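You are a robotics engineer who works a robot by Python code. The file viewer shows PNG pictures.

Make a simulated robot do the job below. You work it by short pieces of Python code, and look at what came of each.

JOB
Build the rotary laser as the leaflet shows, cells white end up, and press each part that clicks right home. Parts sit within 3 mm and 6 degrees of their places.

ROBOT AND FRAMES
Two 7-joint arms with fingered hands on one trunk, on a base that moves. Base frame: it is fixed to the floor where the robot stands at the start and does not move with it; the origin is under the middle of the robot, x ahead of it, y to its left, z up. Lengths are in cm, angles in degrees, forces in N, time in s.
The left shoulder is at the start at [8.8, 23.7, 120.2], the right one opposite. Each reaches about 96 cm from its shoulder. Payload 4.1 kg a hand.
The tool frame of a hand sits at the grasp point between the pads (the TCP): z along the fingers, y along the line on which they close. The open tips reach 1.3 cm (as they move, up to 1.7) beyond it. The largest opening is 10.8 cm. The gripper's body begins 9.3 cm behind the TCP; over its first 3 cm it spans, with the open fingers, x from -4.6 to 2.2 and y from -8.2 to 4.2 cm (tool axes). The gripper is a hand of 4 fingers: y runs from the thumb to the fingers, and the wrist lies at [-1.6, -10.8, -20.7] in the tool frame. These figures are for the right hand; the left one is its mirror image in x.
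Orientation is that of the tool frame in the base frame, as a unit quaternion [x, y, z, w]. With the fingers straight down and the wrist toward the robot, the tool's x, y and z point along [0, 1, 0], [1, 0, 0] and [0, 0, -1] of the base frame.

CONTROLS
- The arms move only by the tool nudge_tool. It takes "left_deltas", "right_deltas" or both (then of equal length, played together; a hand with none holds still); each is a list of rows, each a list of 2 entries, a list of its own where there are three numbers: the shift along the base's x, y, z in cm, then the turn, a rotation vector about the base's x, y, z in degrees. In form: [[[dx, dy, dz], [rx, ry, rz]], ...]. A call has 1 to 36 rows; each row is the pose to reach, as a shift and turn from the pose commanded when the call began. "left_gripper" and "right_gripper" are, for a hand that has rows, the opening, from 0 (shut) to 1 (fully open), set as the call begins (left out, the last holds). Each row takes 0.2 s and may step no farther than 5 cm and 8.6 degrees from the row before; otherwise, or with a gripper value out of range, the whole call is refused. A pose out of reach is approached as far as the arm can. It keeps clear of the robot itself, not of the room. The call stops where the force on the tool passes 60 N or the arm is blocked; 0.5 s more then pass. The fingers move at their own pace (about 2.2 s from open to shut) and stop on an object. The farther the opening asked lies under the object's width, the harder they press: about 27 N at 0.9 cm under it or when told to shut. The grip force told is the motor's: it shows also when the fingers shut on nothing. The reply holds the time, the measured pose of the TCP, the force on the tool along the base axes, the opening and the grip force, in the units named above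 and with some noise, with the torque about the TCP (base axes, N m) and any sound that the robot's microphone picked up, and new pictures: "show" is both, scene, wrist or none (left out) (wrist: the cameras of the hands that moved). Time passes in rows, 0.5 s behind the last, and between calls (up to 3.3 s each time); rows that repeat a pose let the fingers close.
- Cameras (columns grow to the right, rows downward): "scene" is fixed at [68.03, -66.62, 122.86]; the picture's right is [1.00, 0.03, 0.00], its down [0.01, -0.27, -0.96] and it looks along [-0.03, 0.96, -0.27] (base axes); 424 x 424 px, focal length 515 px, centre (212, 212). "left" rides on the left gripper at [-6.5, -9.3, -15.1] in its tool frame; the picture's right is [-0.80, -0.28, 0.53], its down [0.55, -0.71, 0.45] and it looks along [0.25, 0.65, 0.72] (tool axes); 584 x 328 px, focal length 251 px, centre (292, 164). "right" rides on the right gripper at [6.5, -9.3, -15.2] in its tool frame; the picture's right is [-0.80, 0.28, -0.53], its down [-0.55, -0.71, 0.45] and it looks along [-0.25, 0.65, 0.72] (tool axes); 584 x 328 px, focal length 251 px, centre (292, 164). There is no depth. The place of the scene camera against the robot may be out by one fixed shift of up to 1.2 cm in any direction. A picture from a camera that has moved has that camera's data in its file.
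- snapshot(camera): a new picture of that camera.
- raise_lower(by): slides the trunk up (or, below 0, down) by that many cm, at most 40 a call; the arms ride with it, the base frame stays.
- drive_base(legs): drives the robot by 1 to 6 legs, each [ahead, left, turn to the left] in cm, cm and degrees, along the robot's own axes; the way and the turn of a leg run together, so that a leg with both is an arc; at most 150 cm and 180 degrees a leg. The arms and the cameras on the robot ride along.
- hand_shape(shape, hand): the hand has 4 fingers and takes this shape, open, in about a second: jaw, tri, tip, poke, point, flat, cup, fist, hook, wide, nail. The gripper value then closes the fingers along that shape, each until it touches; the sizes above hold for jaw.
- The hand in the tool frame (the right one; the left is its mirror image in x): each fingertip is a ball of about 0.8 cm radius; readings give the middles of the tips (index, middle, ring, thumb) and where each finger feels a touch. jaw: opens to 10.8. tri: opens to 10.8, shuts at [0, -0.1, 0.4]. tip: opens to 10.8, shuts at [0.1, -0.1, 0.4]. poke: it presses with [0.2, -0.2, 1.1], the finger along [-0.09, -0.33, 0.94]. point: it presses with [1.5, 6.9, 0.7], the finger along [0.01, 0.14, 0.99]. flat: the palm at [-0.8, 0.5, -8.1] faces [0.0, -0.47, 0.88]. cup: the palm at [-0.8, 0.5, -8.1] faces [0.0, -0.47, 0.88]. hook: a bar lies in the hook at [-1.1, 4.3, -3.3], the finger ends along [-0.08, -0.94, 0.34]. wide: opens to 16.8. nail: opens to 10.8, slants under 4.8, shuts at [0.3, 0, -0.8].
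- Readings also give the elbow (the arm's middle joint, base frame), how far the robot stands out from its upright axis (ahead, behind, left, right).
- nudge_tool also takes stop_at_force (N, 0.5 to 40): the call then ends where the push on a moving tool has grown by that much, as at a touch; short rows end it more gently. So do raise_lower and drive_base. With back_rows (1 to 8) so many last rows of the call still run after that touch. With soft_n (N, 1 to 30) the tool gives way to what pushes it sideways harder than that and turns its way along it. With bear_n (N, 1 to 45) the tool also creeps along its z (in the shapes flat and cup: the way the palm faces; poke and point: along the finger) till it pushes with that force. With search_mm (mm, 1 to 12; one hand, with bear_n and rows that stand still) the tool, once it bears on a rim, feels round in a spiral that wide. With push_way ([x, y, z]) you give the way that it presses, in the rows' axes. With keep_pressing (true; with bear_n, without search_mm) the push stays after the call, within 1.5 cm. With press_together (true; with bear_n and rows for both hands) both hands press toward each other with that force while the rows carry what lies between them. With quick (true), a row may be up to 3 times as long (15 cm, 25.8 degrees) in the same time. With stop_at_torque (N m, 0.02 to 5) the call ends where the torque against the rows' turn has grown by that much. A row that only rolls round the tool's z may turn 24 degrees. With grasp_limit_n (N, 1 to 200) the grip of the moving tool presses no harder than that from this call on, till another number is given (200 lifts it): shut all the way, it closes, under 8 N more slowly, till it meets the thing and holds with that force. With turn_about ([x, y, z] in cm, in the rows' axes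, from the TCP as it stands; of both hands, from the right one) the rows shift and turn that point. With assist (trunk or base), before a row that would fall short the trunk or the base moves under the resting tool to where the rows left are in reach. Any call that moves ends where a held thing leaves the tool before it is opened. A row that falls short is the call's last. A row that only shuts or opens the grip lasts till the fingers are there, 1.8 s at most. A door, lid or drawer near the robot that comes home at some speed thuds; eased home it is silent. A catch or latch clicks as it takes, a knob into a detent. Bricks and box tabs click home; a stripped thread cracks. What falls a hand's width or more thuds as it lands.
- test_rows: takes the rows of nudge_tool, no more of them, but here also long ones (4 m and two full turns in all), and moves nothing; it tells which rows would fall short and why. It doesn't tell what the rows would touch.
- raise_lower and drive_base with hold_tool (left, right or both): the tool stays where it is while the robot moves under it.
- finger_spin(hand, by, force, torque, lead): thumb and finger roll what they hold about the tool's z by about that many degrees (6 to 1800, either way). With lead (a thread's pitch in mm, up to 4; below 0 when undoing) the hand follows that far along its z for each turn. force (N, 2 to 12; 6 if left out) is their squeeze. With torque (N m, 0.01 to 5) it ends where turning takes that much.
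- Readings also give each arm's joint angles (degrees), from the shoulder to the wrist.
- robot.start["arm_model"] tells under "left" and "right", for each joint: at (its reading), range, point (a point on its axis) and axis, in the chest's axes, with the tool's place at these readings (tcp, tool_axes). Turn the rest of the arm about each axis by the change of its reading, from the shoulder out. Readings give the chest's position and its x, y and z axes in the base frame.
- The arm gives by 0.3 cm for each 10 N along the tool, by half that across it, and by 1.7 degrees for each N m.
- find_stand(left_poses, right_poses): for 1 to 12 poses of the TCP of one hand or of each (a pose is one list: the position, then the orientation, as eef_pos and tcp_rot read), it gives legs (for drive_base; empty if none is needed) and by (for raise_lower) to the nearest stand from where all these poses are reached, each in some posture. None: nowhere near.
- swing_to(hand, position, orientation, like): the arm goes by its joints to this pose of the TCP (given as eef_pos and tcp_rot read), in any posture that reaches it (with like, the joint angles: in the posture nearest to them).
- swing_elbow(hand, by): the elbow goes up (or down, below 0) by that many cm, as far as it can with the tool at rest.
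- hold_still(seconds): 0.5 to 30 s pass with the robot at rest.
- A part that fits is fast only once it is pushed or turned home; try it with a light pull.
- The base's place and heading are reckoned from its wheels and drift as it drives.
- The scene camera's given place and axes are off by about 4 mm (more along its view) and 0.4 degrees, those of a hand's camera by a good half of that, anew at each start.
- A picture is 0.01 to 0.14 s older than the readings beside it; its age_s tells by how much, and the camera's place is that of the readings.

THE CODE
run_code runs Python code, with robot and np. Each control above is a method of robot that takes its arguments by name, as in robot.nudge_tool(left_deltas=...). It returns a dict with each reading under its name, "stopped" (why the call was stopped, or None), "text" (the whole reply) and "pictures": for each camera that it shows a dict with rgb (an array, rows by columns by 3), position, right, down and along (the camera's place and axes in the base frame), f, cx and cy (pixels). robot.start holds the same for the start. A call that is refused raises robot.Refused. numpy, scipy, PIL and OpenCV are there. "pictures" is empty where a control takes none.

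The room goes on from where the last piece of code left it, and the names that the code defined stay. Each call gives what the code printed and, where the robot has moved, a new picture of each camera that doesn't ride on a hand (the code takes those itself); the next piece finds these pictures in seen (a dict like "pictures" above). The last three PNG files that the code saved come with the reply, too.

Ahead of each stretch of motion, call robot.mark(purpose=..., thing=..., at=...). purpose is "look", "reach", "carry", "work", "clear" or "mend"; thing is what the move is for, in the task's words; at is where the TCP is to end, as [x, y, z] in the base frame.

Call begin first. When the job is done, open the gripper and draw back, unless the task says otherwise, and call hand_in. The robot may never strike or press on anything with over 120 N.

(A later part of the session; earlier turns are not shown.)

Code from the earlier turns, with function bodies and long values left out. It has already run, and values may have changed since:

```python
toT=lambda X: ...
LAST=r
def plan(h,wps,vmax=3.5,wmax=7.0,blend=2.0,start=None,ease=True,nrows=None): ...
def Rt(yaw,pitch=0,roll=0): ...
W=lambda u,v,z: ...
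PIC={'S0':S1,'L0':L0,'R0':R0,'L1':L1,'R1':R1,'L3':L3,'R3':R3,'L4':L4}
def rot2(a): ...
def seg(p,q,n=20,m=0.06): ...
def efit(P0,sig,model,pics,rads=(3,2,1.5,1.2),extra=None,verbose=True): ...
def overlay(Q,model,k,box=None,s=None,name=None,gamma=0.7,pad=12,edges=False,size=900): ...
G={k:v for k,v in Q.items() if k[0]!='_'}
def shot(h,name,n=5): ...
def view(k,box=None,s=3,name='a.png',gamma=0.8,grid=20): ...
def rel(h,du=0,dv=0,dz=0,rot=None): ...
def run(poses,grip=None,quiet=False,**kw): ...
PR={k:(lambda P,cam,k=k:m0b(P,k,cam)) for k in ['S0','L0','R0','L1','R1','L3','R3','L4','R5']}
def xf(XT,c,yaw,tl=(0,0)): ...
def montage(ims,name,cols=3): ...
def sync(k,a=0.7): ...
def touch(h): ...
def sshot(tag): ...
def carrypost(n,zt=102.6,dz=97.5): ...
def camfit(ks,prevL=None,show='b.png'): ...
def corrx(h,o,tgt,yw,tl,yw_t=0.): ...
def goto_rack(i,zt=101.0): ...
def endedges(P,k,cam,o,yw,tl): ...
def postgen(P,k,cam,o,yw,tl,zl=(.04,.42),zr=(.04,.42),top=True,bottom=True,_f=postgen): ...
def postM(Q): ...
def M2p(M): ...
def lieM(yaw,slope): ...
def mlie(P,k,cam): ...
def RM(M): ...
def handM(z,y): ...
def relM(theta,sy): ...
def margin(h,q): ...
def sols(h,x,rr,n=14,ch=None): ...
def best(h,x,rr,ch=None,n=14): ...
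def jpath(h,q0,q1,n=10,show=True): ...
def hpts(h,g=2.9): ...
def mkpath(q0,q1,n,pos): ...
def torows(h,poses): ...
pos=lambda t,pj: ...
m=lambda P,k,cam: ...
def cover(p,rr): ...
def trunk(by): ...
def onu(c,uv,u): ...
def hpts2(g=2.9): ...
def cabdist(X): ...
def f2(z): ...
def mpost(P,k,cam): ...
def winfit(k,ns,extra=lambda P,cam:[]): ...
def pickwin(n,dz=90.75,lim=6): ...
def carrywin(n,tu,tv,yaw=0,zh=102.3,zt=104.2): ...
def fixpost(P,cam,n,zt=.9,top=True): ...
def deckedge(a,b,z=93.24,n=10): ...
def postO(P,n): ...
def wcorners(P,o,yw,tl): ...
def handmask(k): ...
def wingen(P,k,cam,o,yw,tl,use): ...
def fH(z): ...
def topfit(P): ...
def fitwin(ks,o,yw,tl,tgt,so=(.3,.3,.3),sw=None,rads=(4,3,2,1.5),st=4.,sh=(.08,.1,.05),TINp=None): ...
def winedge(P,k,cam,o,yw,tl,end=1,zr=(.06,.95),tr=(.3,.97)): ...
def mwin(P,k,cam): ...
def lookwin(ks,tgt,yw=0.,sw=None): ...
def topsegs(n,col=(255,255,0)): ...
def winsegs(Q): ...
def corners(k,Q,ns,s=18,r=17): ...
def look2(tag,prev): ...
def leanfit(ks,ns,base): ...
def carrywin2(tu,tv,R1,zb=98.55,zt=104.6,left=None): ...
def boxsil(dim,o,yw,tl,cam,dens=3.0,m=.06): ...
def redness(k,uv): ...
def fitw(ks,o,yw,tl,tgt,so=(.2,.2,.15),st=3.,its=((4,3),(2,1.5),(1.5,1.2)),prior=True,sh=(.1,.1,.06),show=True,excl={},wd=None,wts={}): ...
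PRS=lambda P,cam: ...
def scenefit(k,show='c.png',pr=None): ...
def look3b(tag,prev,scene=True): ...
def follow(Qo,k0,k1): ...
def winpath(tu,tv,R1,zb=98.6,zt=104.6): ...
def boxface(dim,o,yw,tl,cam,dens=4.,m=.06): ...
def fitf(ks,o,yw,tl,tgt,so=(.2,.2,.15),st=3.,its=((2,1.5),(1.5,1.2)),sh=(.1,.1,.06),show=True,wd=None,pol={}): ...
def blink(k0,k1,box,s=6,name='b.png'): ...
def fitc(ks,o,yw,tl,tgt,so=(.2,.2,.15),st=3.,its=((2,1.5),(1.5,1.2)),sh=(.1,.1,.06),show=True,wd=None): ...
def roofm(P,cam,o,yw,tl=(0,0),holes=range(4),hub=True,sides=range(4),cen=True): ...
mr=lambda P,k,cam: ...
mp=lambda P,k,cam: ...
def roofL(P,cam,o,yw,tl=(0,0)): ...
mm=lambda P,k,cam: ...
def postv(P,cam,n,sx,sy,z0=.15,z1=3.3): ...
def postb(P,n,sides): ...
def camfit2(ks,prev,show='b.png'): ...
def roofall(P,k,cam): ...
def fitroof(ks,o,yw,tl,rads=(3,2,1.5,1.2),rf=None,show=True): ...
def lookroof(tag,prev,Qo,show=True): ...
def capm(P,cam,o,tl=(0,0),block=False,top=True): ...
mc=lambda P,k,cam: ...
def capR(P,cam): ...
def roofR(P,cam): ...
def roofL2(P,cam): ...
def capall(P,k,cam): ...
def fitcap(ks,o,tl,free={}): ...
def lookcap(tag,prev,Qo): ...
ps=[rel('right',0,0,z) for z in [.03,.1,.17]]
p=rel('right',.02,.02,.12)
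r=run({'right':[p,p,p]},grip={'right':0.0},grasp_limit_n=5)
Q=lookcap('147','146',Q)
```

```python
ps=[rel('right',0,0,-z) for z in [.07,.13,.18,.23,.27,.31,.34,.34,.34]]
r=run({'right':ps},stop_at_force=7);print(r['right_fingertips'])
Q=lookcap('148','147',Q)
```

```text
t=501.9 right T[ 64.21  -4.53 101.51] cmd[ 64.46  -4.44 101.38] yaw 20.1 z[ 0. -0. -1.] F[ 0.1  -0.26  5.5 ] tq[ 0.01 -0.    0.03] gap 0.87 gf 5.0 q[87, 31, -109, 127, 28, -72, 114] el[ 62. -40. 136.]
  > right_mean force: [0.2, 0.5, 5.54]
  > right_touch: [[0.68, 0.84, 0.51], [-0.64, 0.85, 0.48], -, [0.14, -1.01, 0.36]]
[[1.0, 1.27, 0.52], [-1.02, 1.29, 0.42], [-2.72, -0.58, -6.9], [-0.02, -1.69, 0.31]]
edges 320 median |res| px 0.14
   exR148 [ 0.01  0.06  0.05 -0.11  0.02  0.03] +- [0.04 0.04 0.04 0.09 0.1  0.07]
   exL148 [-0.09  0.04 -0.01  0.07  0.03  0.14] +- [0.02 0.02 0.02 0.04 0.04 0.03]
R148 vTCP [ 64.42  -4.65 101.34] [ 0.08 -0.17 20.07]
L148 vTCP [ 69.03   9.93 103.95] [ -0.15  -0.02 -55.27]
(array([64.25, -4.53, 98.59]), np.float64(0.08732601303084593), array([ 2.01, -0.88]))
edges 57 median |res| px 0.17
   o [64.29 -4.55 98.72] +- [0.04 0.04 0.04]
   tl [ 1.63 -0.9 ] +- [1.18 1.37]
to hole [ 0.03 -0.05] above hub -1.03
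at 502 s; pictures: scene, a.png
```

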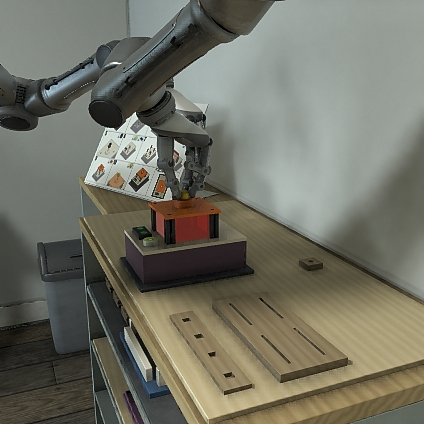

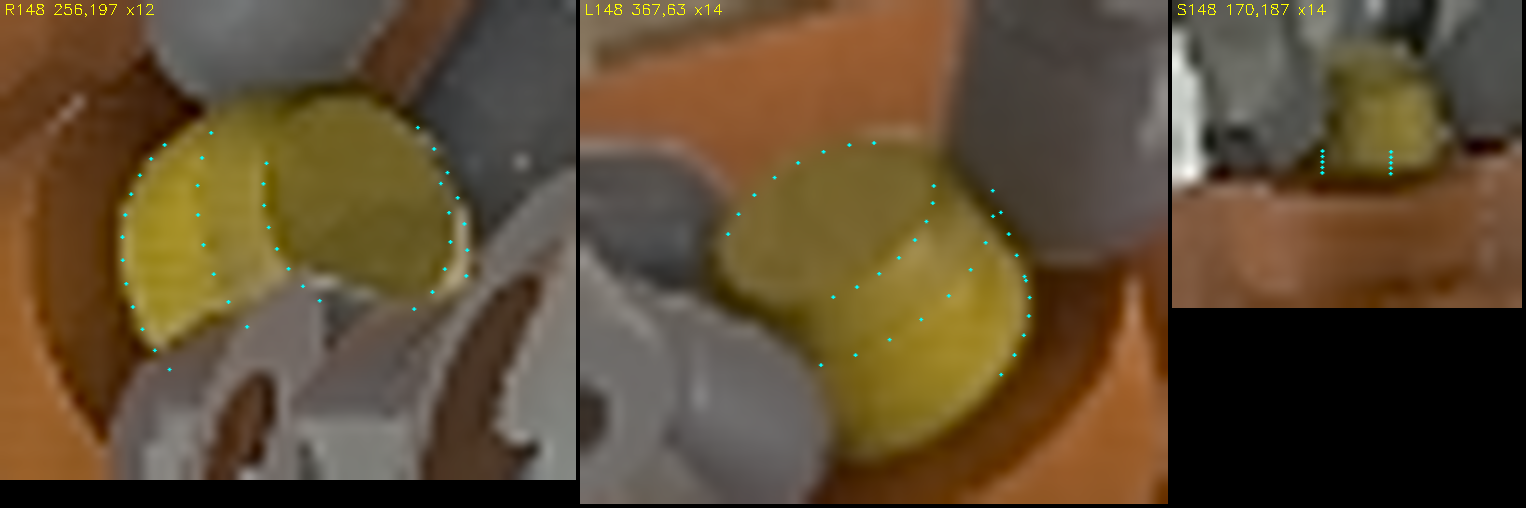

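```python
seen_=set()
for k,p in PIC.items():
    rd=p.get('read')
    if rd and 'heard' in rd['text'] and rd['t'] not in seen_:
        seen_.add(rd['t']);h=[l for l in rd['text'].split('\n') if l.startswith('heard')]
        print(k,rd['t'],h,'R',toT(rd['right_eef_pos']).round(1),rd['right_force'][2],'L',toT(rd['left_eef_pos']).round(1),rd['left_force'][2],bool(rd['stopped']))
montage([view('L3',(415,170,450,205),s=16,gamma=.5),view('L130',(295,210,325,245),s=16,gamma=.45),view('R140',(240,200,280,240),s=14,gamma=.5),view('S141',(172,178,196,204),s=22),view('S148',(172,182,196,208),s=22),view('S130',(298,248,324,274),s=22)],'b.png')
```

```text
L29 132.3 ['heard: snap'] R [ 69.9 -24.  102.6] -0.1 L [64.2 -4.6 94.9] -2.5 True
L35 150.5 ['heard: snap'] R [ 70.  -23.9 102.7] 0.0 L [64.4 -4.4 96.6] 10.7 False
L45 174.8 ['heard: snap, pop'] R [55.3 -9.5 95.9] 3.7 L [ 64.9  12.3 101. ] 0.2 True
R55 200.8 ['heard: snap'] R [ 61.9 -21.1 101. ] 0.4 L [54.5 -1.1 95.8] 2.5 True
R60 216.2 ['heard: pop'] R [68.1 -0.5 96.6] -0.2 L [ 70.   13.2 102.1] 0.1 False
R61 217.7 ['heard: snap, pop'] R [68.1 -0.6 96.5] 1.5 L [ 70.   13.1 102.1] -0.3 True
R66 239.2 ['heard: snap'] R [60.3 -0.7 96.7] 3.2 L [ 70.   13.2 102. ] -0.2 False
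R72 260.8 ['heard: snap, snap'] R [68.1 -8.7 96.6] 8.5 L [ 69.9  13.2 102. ] -0.6 False
R103 375.2 ['heard: pop, pop'] R [68.2 -4.6 97.5] 1.6 L [ 78.6  13.1 102. ] 0.0 True
L106 381.9 ['heard: snap'] R [67.4 -1.4 99.9] 1.0 L [ 78.6  13.1 102. ] -0.7 True
L108 389.7 ['heard: snap'] R [ 67.6  -9.6 100. ] 0.5 L [ 78.6  13.1 102. ] 0.5 True
R122 434.3 ['heard: pop'] R [64.  -0.6 97.3] 1.0 L [ 69.7  13.1 102. ] -0.2 True
L135 475.7 ['heard: snap'] R [ 77.9 -15.1 101.1] 0.2 L [ 64.3  -4.4 100. ] -0.2 True
at 502 s; pictures: a.png, b.png
```

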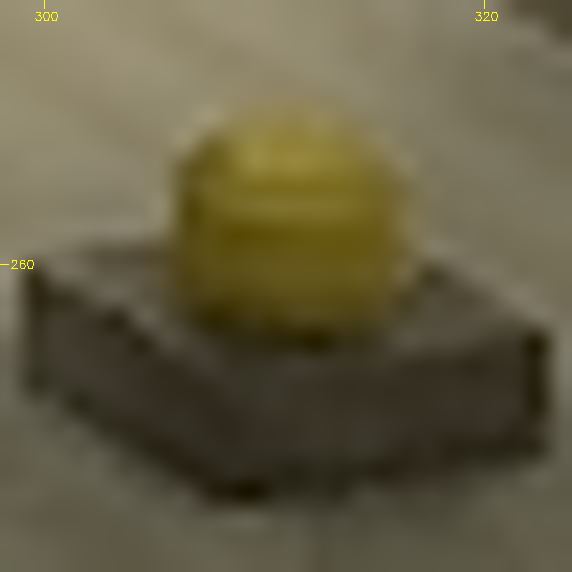

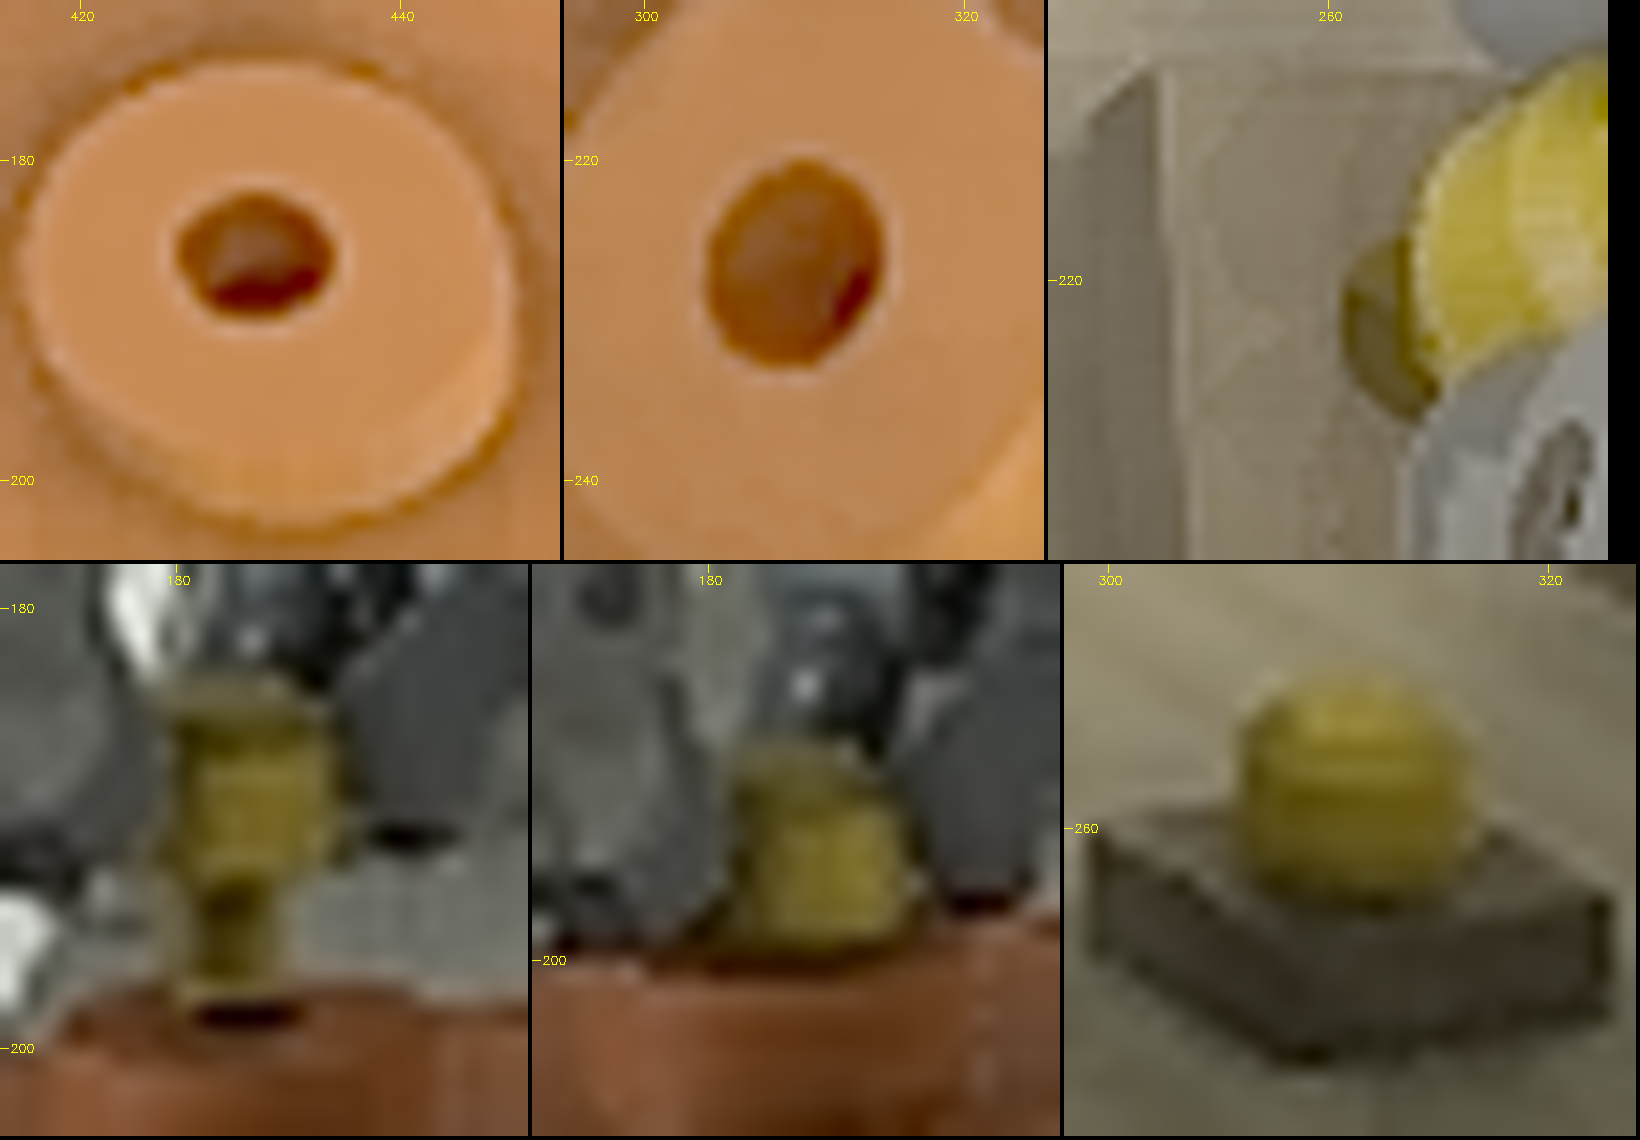

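```python
sync('R148')
robot.mark(purpose="work",thing="the yellow cap, pressed home with a fingertip",at=W(64.12,-5.66,102.45).tolist())
ps=[rel('right',0,0,z) for z in [.12,.2,.5,1.1,1.6]]
r=run({'right':ps},grip={'right':0.18})
r=run({'right':plan('right',[(W(64.14,-5.62,103.1),Rt(20),.6)],blend=1)},grip={'right':0.0},grasp_limit_n=12)
ks=['R149','L149'];shot('right',ks[0]);shot('left',ks[1]);sshot('149')
PR['R149']=PR['R148'];PR['L149']=PR['L148'];camfit2(ks,[None,'L148'],show=None);print(LAST['right_fingertips'])
montage([view('R149',(230,170,320,260),s=7),view('L149',(350,35,430,115),s=8),view('S149',(160,168,205,213),s=14)],'b.png')
```

```text
sync right [-0.04 -0.21 -0.04] [ 0.11 -0.15  0.07]
t=503.4 right T[ 64.34  -4.62 103.04] cmd[ 64.43  -4.59 102.96] yaw 20.1 z[ 0.  0. -1.] F[0.6  0.61 0.1 ] tq[ 0.01 -0.03  0.02] gap 1.88 gf 0.0 q[88, 32, -107, 128, 30, -72, 114] el[ 61. -41. 137.]
t=504.5 right T[ 64.1   -5.67 103.19] cmd[ 64.14  -5.62 103.1 ] yaw 20.1 z[ 0.  0. -1.] F[ 0.08  0.18 -0.2 ] tq[0.01 0.02 0.  ] gap 0.0 gf 12.0 q[88, 33, -108, 130, 29, -72, 114] el[ 61. -42. 137.]
edges 334 median |res| px 0.14
   exR149 [-0.01  0.05 -0.01 -0.1   0.    0.04] +- [0.04 0.04 0.04 0.09 0.1  0.07]
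   exL149 [-0.09  0.03 -0.02  0.07  0.04  0.14] +- [0.02 0.02 0.02 0.04 0.04 0.03]
R149 vTCP [ 64.2   -5.65 103.  ] [-0.04 -0.12 19.96]
L149 vTCP [ 69.05   9.93 103.95] [ -0.17  -0.01 -55.28]
[[0.84, 0.54, 0.37], [-1.01, 0.39, 0.41], [-2.77, -0.68, -6.0], [0.21, -0.47, 0.28]]
at 504 s; pictures: scene, a.png, b.png
```

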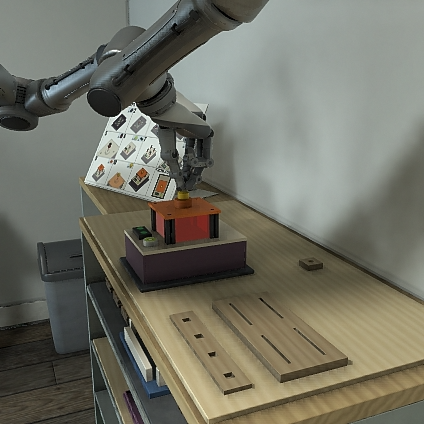

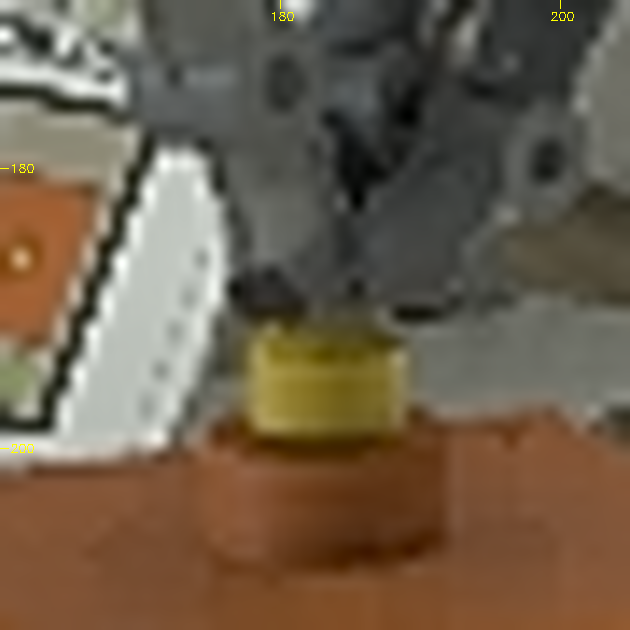

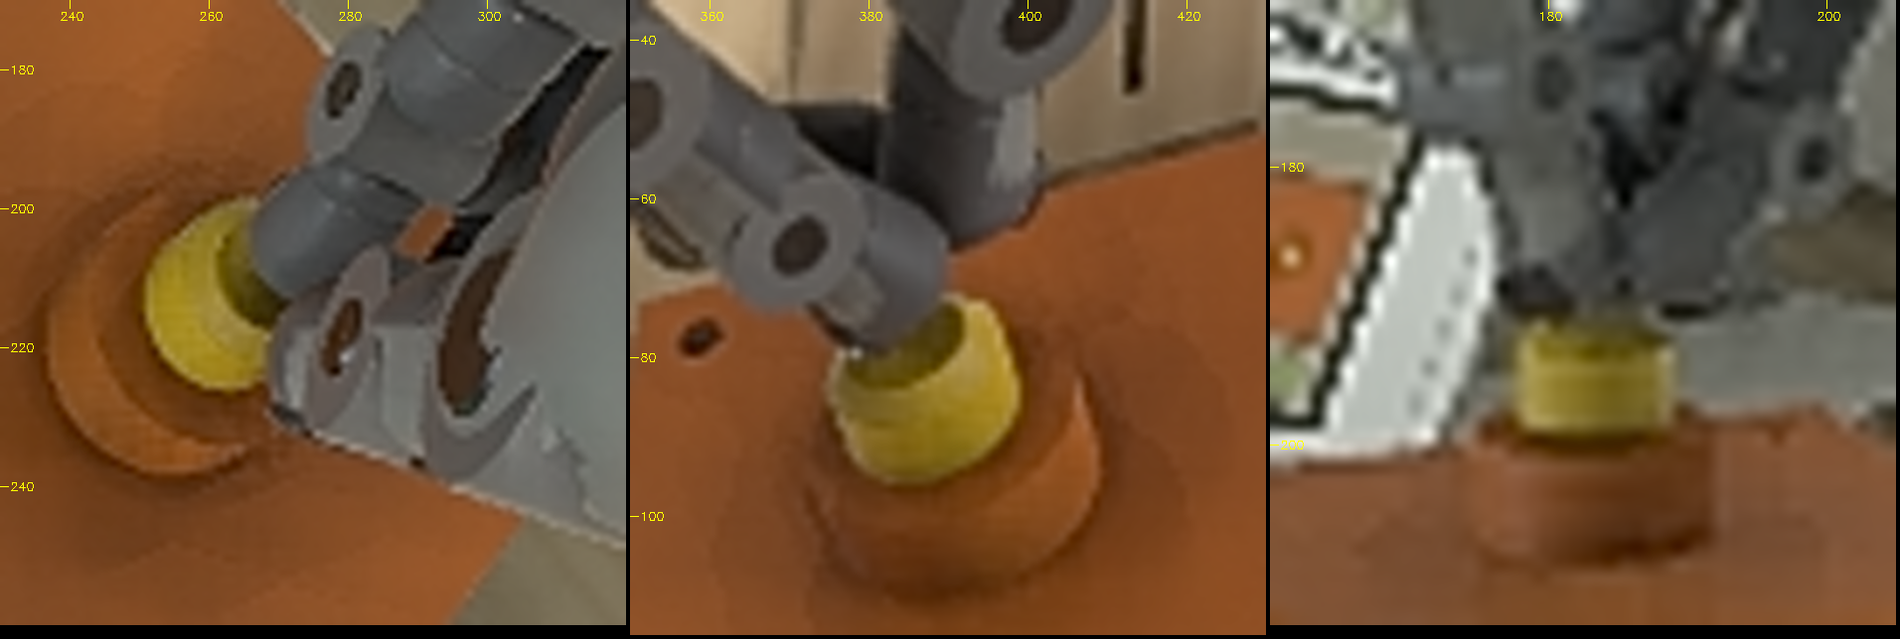

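```python
ps=[rel('right',-.02,0,-z) for z in [.2,.38,.48,.55,.61,.66,.71,.76,.8,.84,.88,.88,.88]]
r=run({'right':ps},stop_at_force=9);print(r['right_fingertips'])
ks=['R150','L150'];shot('right',ks[0]);shot('left',ks[1]);sshot('150')
PR['R150']=PR['R148'];PR['L150']=PR['L148'];camfit2(ks,[None,'L149'],show=None)
montage([view('R150',(230,170,320,260),s=7),view('L150',(350,35,430,115),s=8),view('S150',(160,168,205,213),s=14)],'b.png')
```

```text
t=506.9 right T[ 64.21  -5.5  102.7 ] cmd[ 64.21  -5.5  102.7 ] yaw 20.1 z[ 0. -0. -1.] F[-0.47  0.43 -0.2 ] tq[ 0.   -0.02  0.03] gap 0.0 gf 12.3 q[88, 33, -108, 129, 29, -72, 114] el[ 61. -42. 136.]
  > heard: snap
  > stopped in row 10 (right hand): the force on the tool changed by as much as was asked; the commanded pose now lies on the row's line, as far along as the tool got
[[1.02, 0.61, 0.5], [-1.0, 0.11, 0.36], [-2.71, -0.52, -7.02], [0.19, -0.29, 0.27]]
edges 332 median |res| px 0.13
   exR150 [-0.12 -0.04  0.02 -0.06 -0.06  0.05] +- [0.04 0.04 0.04 0.08 0.09 0.07]
   exL150 [-0.1   0.03 -0.01  0.08  0.04  0.15] +- [0.02 0.02 0.02 0.04 0.04 0.03]
R150 vTCP [ 64.23  -5.61 102.58] [ 0.01 -0.1  20.  ]
L150 vTCP [ 69.06   9.94 103.95] [ -0.16  -0.   -55.27]
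at 508 s; pictures: scene, a.png, b.png
```

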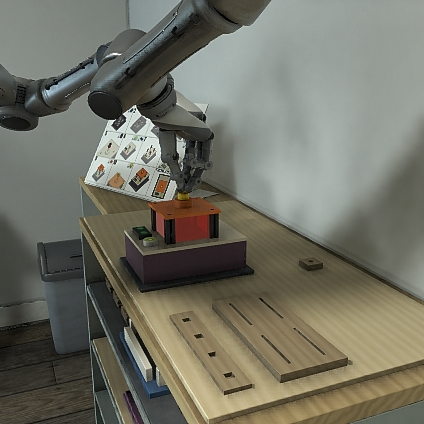

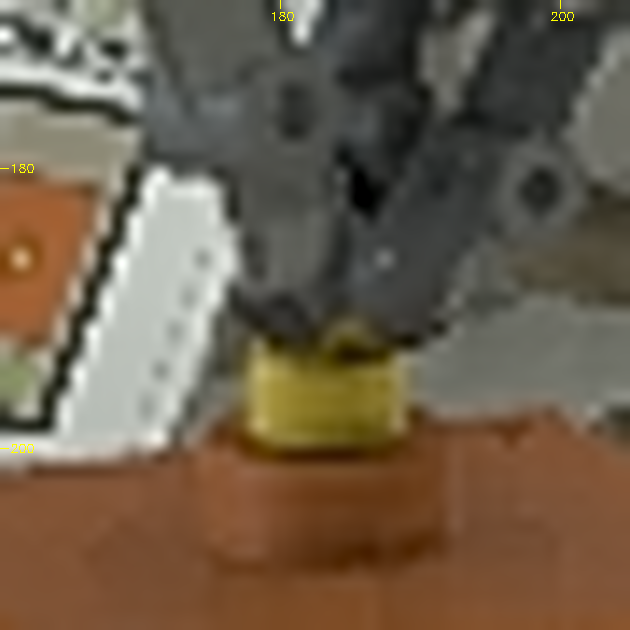

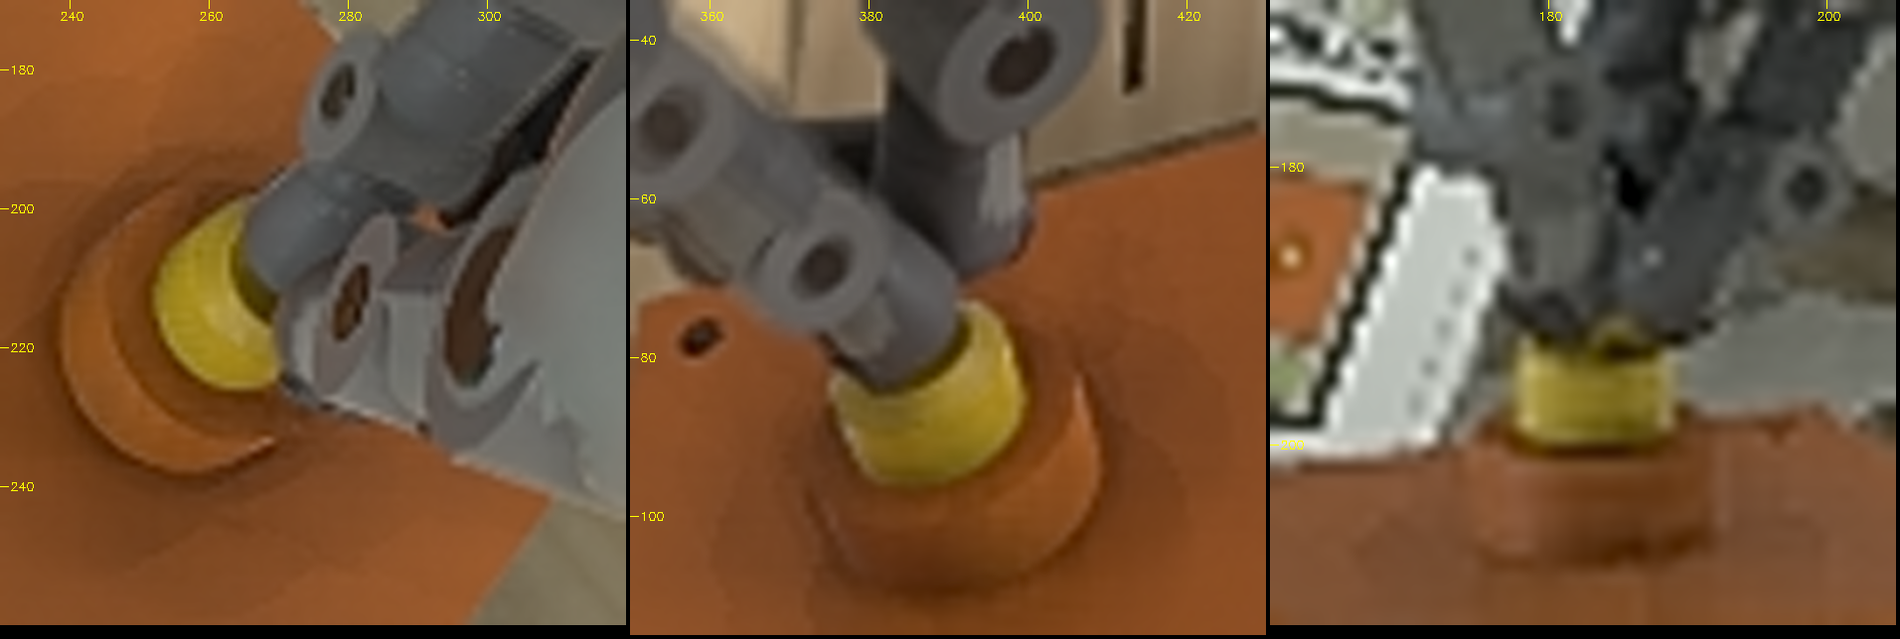

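```python
sync('R150')
robot.mark(purpose="work",thing="the yellow cap, light pull to check",at=W(64.42,-4.62,101.4).tolist())
r=run({'right':[rel('right',0,0,.35),rel('right',.05,.3,.6)]},quiet=True)
if 'heard' in r['text']: print(r['text'])
wp=[(W(64.42,-4.62,103.0),Rt(20),.5),(W(64.42,-4.62,101.8),Rt(20),.6),(W(64.42,-4.62,101.42),Rt(20),.25)]
r=run({'right':plan('right',wp,blend=1)},grip={'right':0.24},stop_at_force=2.5)
Q=lookcap('151','148',Q);print(LAST['right_fingertips'])
```

```text
sync right [ 0.02 -0.1  -0.12] [ 0.02 -0.09  0.  ]
t=510.4 right T[ 64.28  -4.69 101.52] cmd[ 64.42  -4.62 101.42] yaw 20.1 z[-0. -0. -1.] F[-0.11  0.49  0.2 ] tq[-0.02  0.01  0.02] gap 2.64 gf 0.1 q[86, 31, -108, 127, 28, -72, 113] el[ 62. -41. 136.]
edges 315 median |res| px 0.14
   exR151 [-0.06 -0.08  0.12 -0.01  0.02  0.09] +- [0.04 0.04 0.04 0.09 0.1  0.07]
   exL151 [-0.09  0.03 -0.02  0.07  0.04  0.15] +- [0.02 0.02 0.02 0.04 0.04 0.03]
R151 vTCP [ 64.41  -4.76 101.43] [-0.1   0.01 19.96]
L151 vTCP [ 69.05   9.94 103.94] [ -0.16  -0.01 -55.27]
(array([64.28, -4.67, 98.8 ]), np.float64(-0.11861054850183401), array([ 1.78, -0.7 ]))
edges 57 median |res| px 0.15
   o [64.28 -4.59 98.65] +- [0.04 0.05 0.04]
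   tl [ 0.94 -0.79] +- [1.27 1.35]
to hole [ 0.04 -0.01] above hub -1.1
[[0.9, 2.08, 0.46], [-0.99, 2.0, 0.39], [-2.62, -0.86, -5.97], [-0.07, -2.15, 0.33]]
at 510 s; pictures: scene, a.png
```

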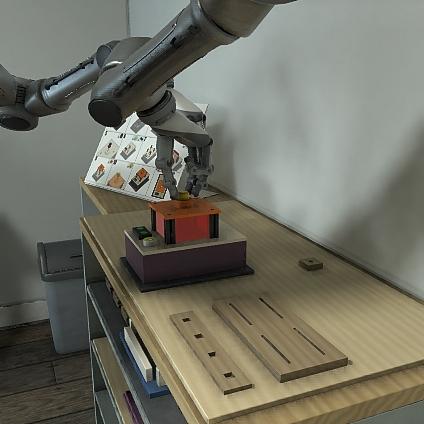

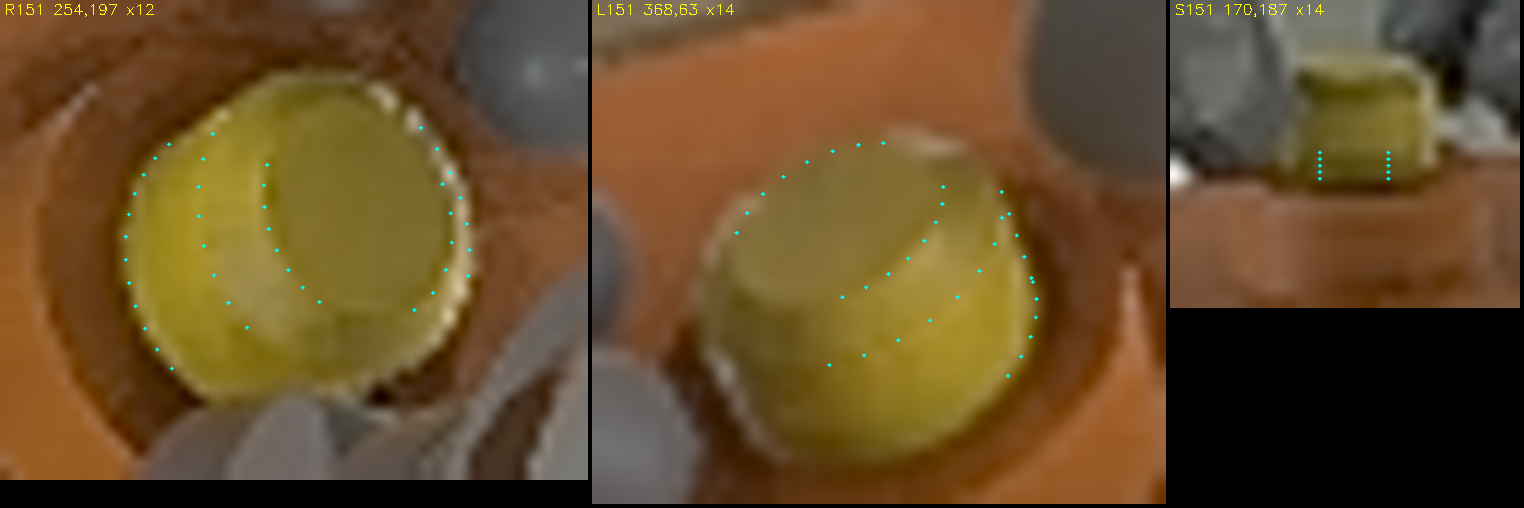

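```python
p=rel('right',.02,.07,-.03)
r=run({'right':[p,p,p]},grip={'right':0.0},grasp_limit_n=4);touch('right')
if 'pop' not in r['text']:
    ps=[rel('right',0,0,z) for z in [.08,.15,.15,.15,.15]]
    r=run({'right':ps})
Q=lookcap('152','151',Q)
```

```text
t=512.1 right T[ 64.33  -4.52 101.45] cmd[ 64.44  -4.55 101.39] yaw 20.1 z[-0. -0. -1.] F[ 0.31 -0.03  0.1 ] tq[-0.03  0.    0.05] gap 1.43 gf 3.0 q[86, 31, -108, 127, 29, -72, 113] el[ 62. -41. 136.]
  > right_mean force: [0.25, 0.61, 0.69]
  > right_touch: [[0.51, 0.67, 0.5], [-0.59, 0.65, 0.41], -, [0.01, -1.09, 0.53]]
right touch (array([-0.03, -0.13]), np.float64(0.9618138371022182)) [[0.87, 1.28, 0.34], [-1.09, 1.2, 0.34], [-2.68, -0.71, -6.46], [-0.05, -1.68, 0.38]]
t=513.6 right T[ 64.12  -4.61 101.64] cmd[ 64.44  -4.55 101.54] yaw 20.1 z[-0. -0. -1.] F[ 0.86  0.71 -0.8 ] tq[-0.01 -0.03  0.03] gap 1.45 gf 3.2 q[86, 31, -108, 127, 29, -72, 113] el[ 62. -40. 136.]
  > right_mean force: [0.82, 1.79, -1.49]
  > right_touch: [[0.64, 0.79, 0.62], [-0.65, 0.62, 0.68], -, [0.04, -1.0, 0.55]]
edges 320 median |res| px 0.14
   exR152 [-0.1  -0.   -0.   -0.09 -0.02  0.1 ] +- [0.04 0.03 0.04 0.09 0.09 0.07]
   exL152 [-0.1   0.04 -0.01  0.07  0.04  0.15] +- [0.02 0.02 0.02 0.04 0.04 0.04]
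R152 vTCP [ 64.46  -4.64 101.46] [-0.09  0.04 20.01]
L152 vTCP [ 69.07   9.94 103.94] [ -0.17   0.   -55.28]
(array([64.33, -4.47, 98.69]), np.float64(0.05577230647111033), array([ 0.98, -0.79]))
edges 63 median |res| px 0.16
   o [64.28 -4.58 98.64] +- [0.04 0.04 0.04]
   tl [ 1.3  -1.06] +- [1.13 1.25]
to hole [ 0.04 -0.02] above hub -1.11
at 514 s; pictures: scene, a.png
```

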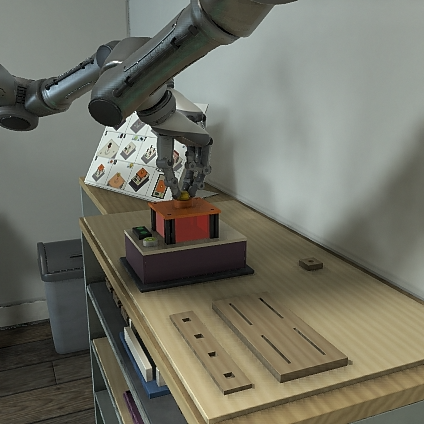

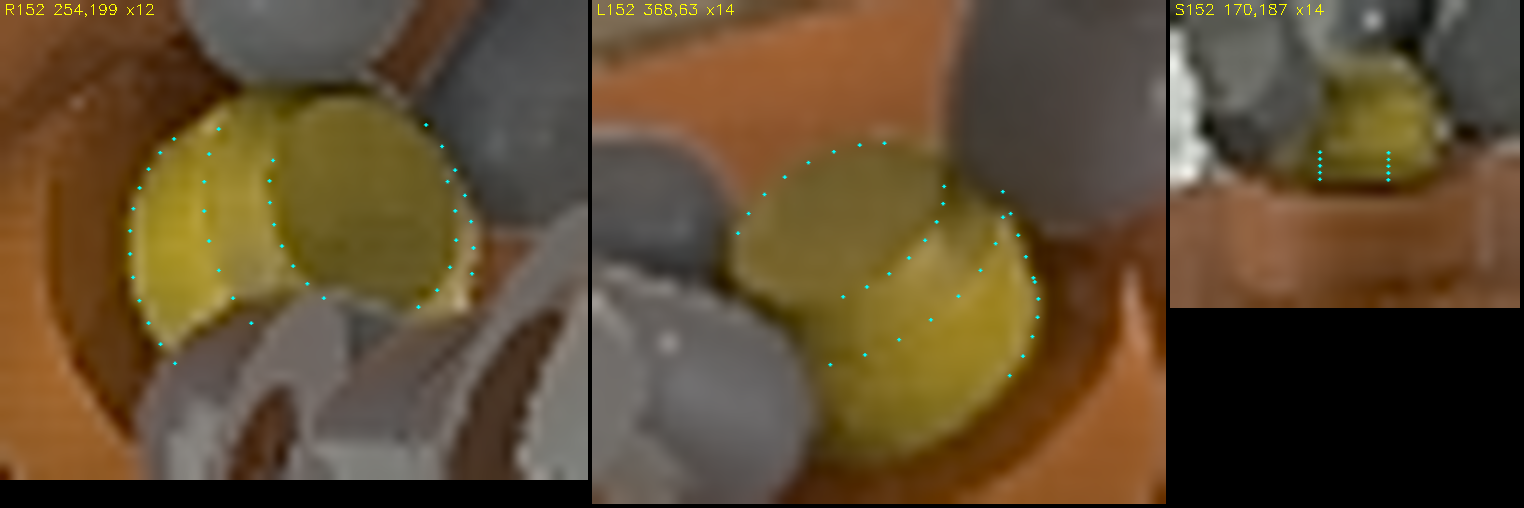

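```python
robot.mark(purpose="clear",thing="the yellow cap",at=W(66,-19,111).tolist())
p=rel('right',0,0,0)
r=run({'right':[p,p,p]},grip={'right':0.3})
print(r.get('right_touch'),r['right_fingertips'])
# window seats, from pictures taken after all four were released
SL={'near':((60.34,-4.6),0),'far':((68.34,-4.6),0),'left':((64.34,-0.6),90),'right':((64.34,-8.6),90)}
def wedges(P,k,cam,n,parts):
    (u,v),yw=SL[n];o=[u,v,P['z'+n]];t,l,hh=P['wd'];cl=rot2(-yw)@(toT(cam['position'])-np.array([u,v,93.3]));s=np.sign(cl[0]);L=[]
    for nm,a,b in parts:
        x,z=(s*t/2,0) if nm=='bot' else (-s*t/2,hh)
        L.append((nm,xf(seg([x,a,z],[x,b,z],12),o,yw),0))
    return L
use={'R130':{'right':[('bot',-3,3),('top',-3,3)],'left':[('top',-3,3),('bot',-2.8,-1)],'near':[('bot',-2,2.8)]},
     'S130':{'right':[('bot',-3,3),('top',-3,3)],'left':[('top',-2,2.5)],'near':[('bot',-2.8,2.8)]},
     'L128':{'left':[('bot',-2.8,2.8),('top',-2.5,2.8)],'far':[('bot',-2.8,1)]},
     'R111':{'far':[('bot',1,3),('top',0,3)]},'R116':{'near':[('bot',0.5,3),('top',1.5,3)]}}
mw=lambda P,k,cam:sum([wedges(P,k,cam,n,p) for n,p in use[k].items()],[])
Qw=efit({**G,**{'z'+n:93.27 for n in SL}},{**{'z'+n:.3 for n in SL},'wd':[.01,.01,.1]},mw,list(use),rads=(2,1.5,1.2))
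montage([overlay(Qw,mw,k,size=600,pad=8) for k in use],'a.png')
```

```text
t=515.4 right T[ 64.08  -4.63 101.68] cmd[ 64.44  -4.55 101.54] yaw 20.1 z[-0. -0. -1.] F[ 0.93 -0.85 -0.4 ] tq[ 0.03 -0.01  0.02] gap 3.35 gf 0.0 q[86, 31, -108, 127, 29, -72, 113] el[ 62. -40. 136.]
  > right_mean force: [0.54, 0.69, -0.11]
None [[1.02, 2.43, 0.41], [-0.87, 2.36, 0.34], [-2.71, -0.84, -5.97], [-0.21, -2.36, 0.31]]
edges 187 median |res| px 0.18
   znear 93.28 +- 0.02
   zfar 93.25 +- 0.03
   zleft 93.31 +- 0.02
   zright 93.31 +- 0.02
   wd [0.3  7.07 4.43] +- [0.01 0.01 0.02]
at 515 s; pictures: scene, a.png
```

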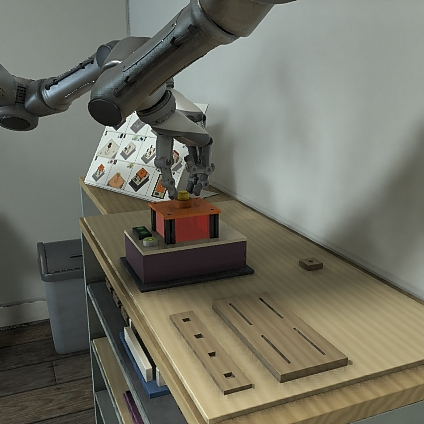

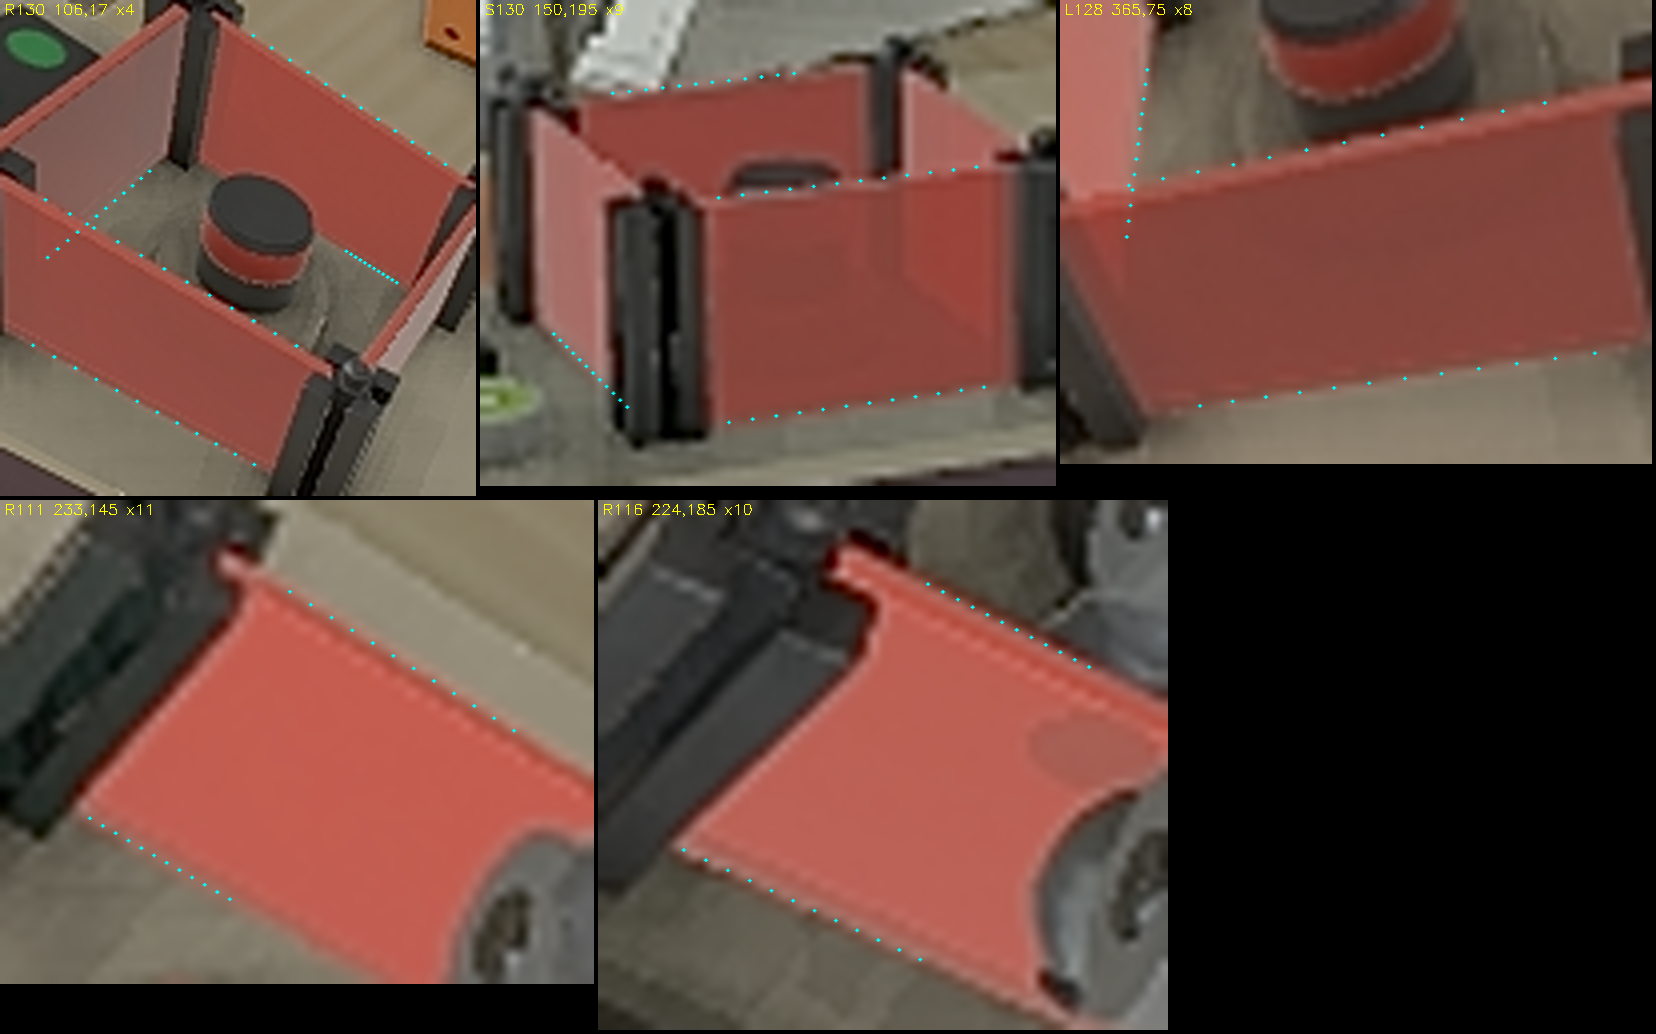

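```python
import linecache,re
keys=sorted([k for k in linecache.cache if re.fullmatch(r'code\d+',k)],key=lambda k:int(k[4:]));print(len(keys))
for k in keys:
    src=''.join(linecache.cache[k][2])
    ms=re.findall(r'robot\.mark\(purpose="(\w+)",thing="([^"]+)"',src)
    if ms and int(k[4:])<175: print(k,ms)
```

```text
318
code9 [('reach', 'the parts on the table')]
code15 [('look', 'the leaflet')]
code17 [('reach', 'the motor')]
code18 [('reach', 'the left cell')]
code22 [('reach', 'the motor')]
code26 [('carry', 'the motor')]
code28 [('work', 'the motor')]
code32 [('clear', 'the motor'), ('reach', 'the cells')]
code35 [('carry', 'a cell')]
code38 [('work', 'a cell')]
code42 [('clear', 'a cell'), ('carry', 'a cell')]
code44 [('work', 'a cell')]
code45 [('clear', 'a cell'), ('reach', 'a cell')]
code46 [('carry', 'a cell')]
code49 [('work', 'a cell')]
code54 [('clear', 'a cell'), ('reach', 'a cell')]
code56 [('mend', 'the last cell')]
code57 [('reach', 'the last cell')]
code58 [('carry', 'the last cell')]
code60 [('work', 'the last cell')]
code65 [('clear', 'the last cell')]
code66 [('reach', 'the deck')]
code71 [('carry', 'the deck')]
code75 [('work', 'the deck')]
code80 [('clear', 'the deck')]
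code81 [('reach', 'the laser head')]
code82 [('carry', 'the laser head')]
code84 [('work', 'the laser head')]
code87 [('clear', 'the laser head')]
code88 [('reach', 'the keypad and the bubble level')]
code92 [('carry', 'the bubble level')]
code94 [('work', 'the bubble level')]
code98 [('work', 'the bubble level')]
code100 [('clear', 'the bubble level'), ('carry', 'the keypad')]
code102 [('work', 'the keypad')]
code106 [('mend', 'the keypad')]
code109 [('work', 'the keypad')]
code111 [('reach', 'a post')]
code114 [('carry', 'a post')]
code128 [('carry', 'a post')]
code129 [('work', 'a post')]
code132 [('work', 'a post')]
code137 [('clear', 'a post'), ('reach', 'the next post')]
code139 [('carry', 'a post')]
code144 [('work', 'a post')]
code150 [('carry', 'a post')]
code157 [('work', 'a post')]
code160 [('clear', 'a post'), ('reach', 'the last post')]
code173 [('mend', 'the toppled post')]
at 515 s; pictures: none, as the robot has not moved
```

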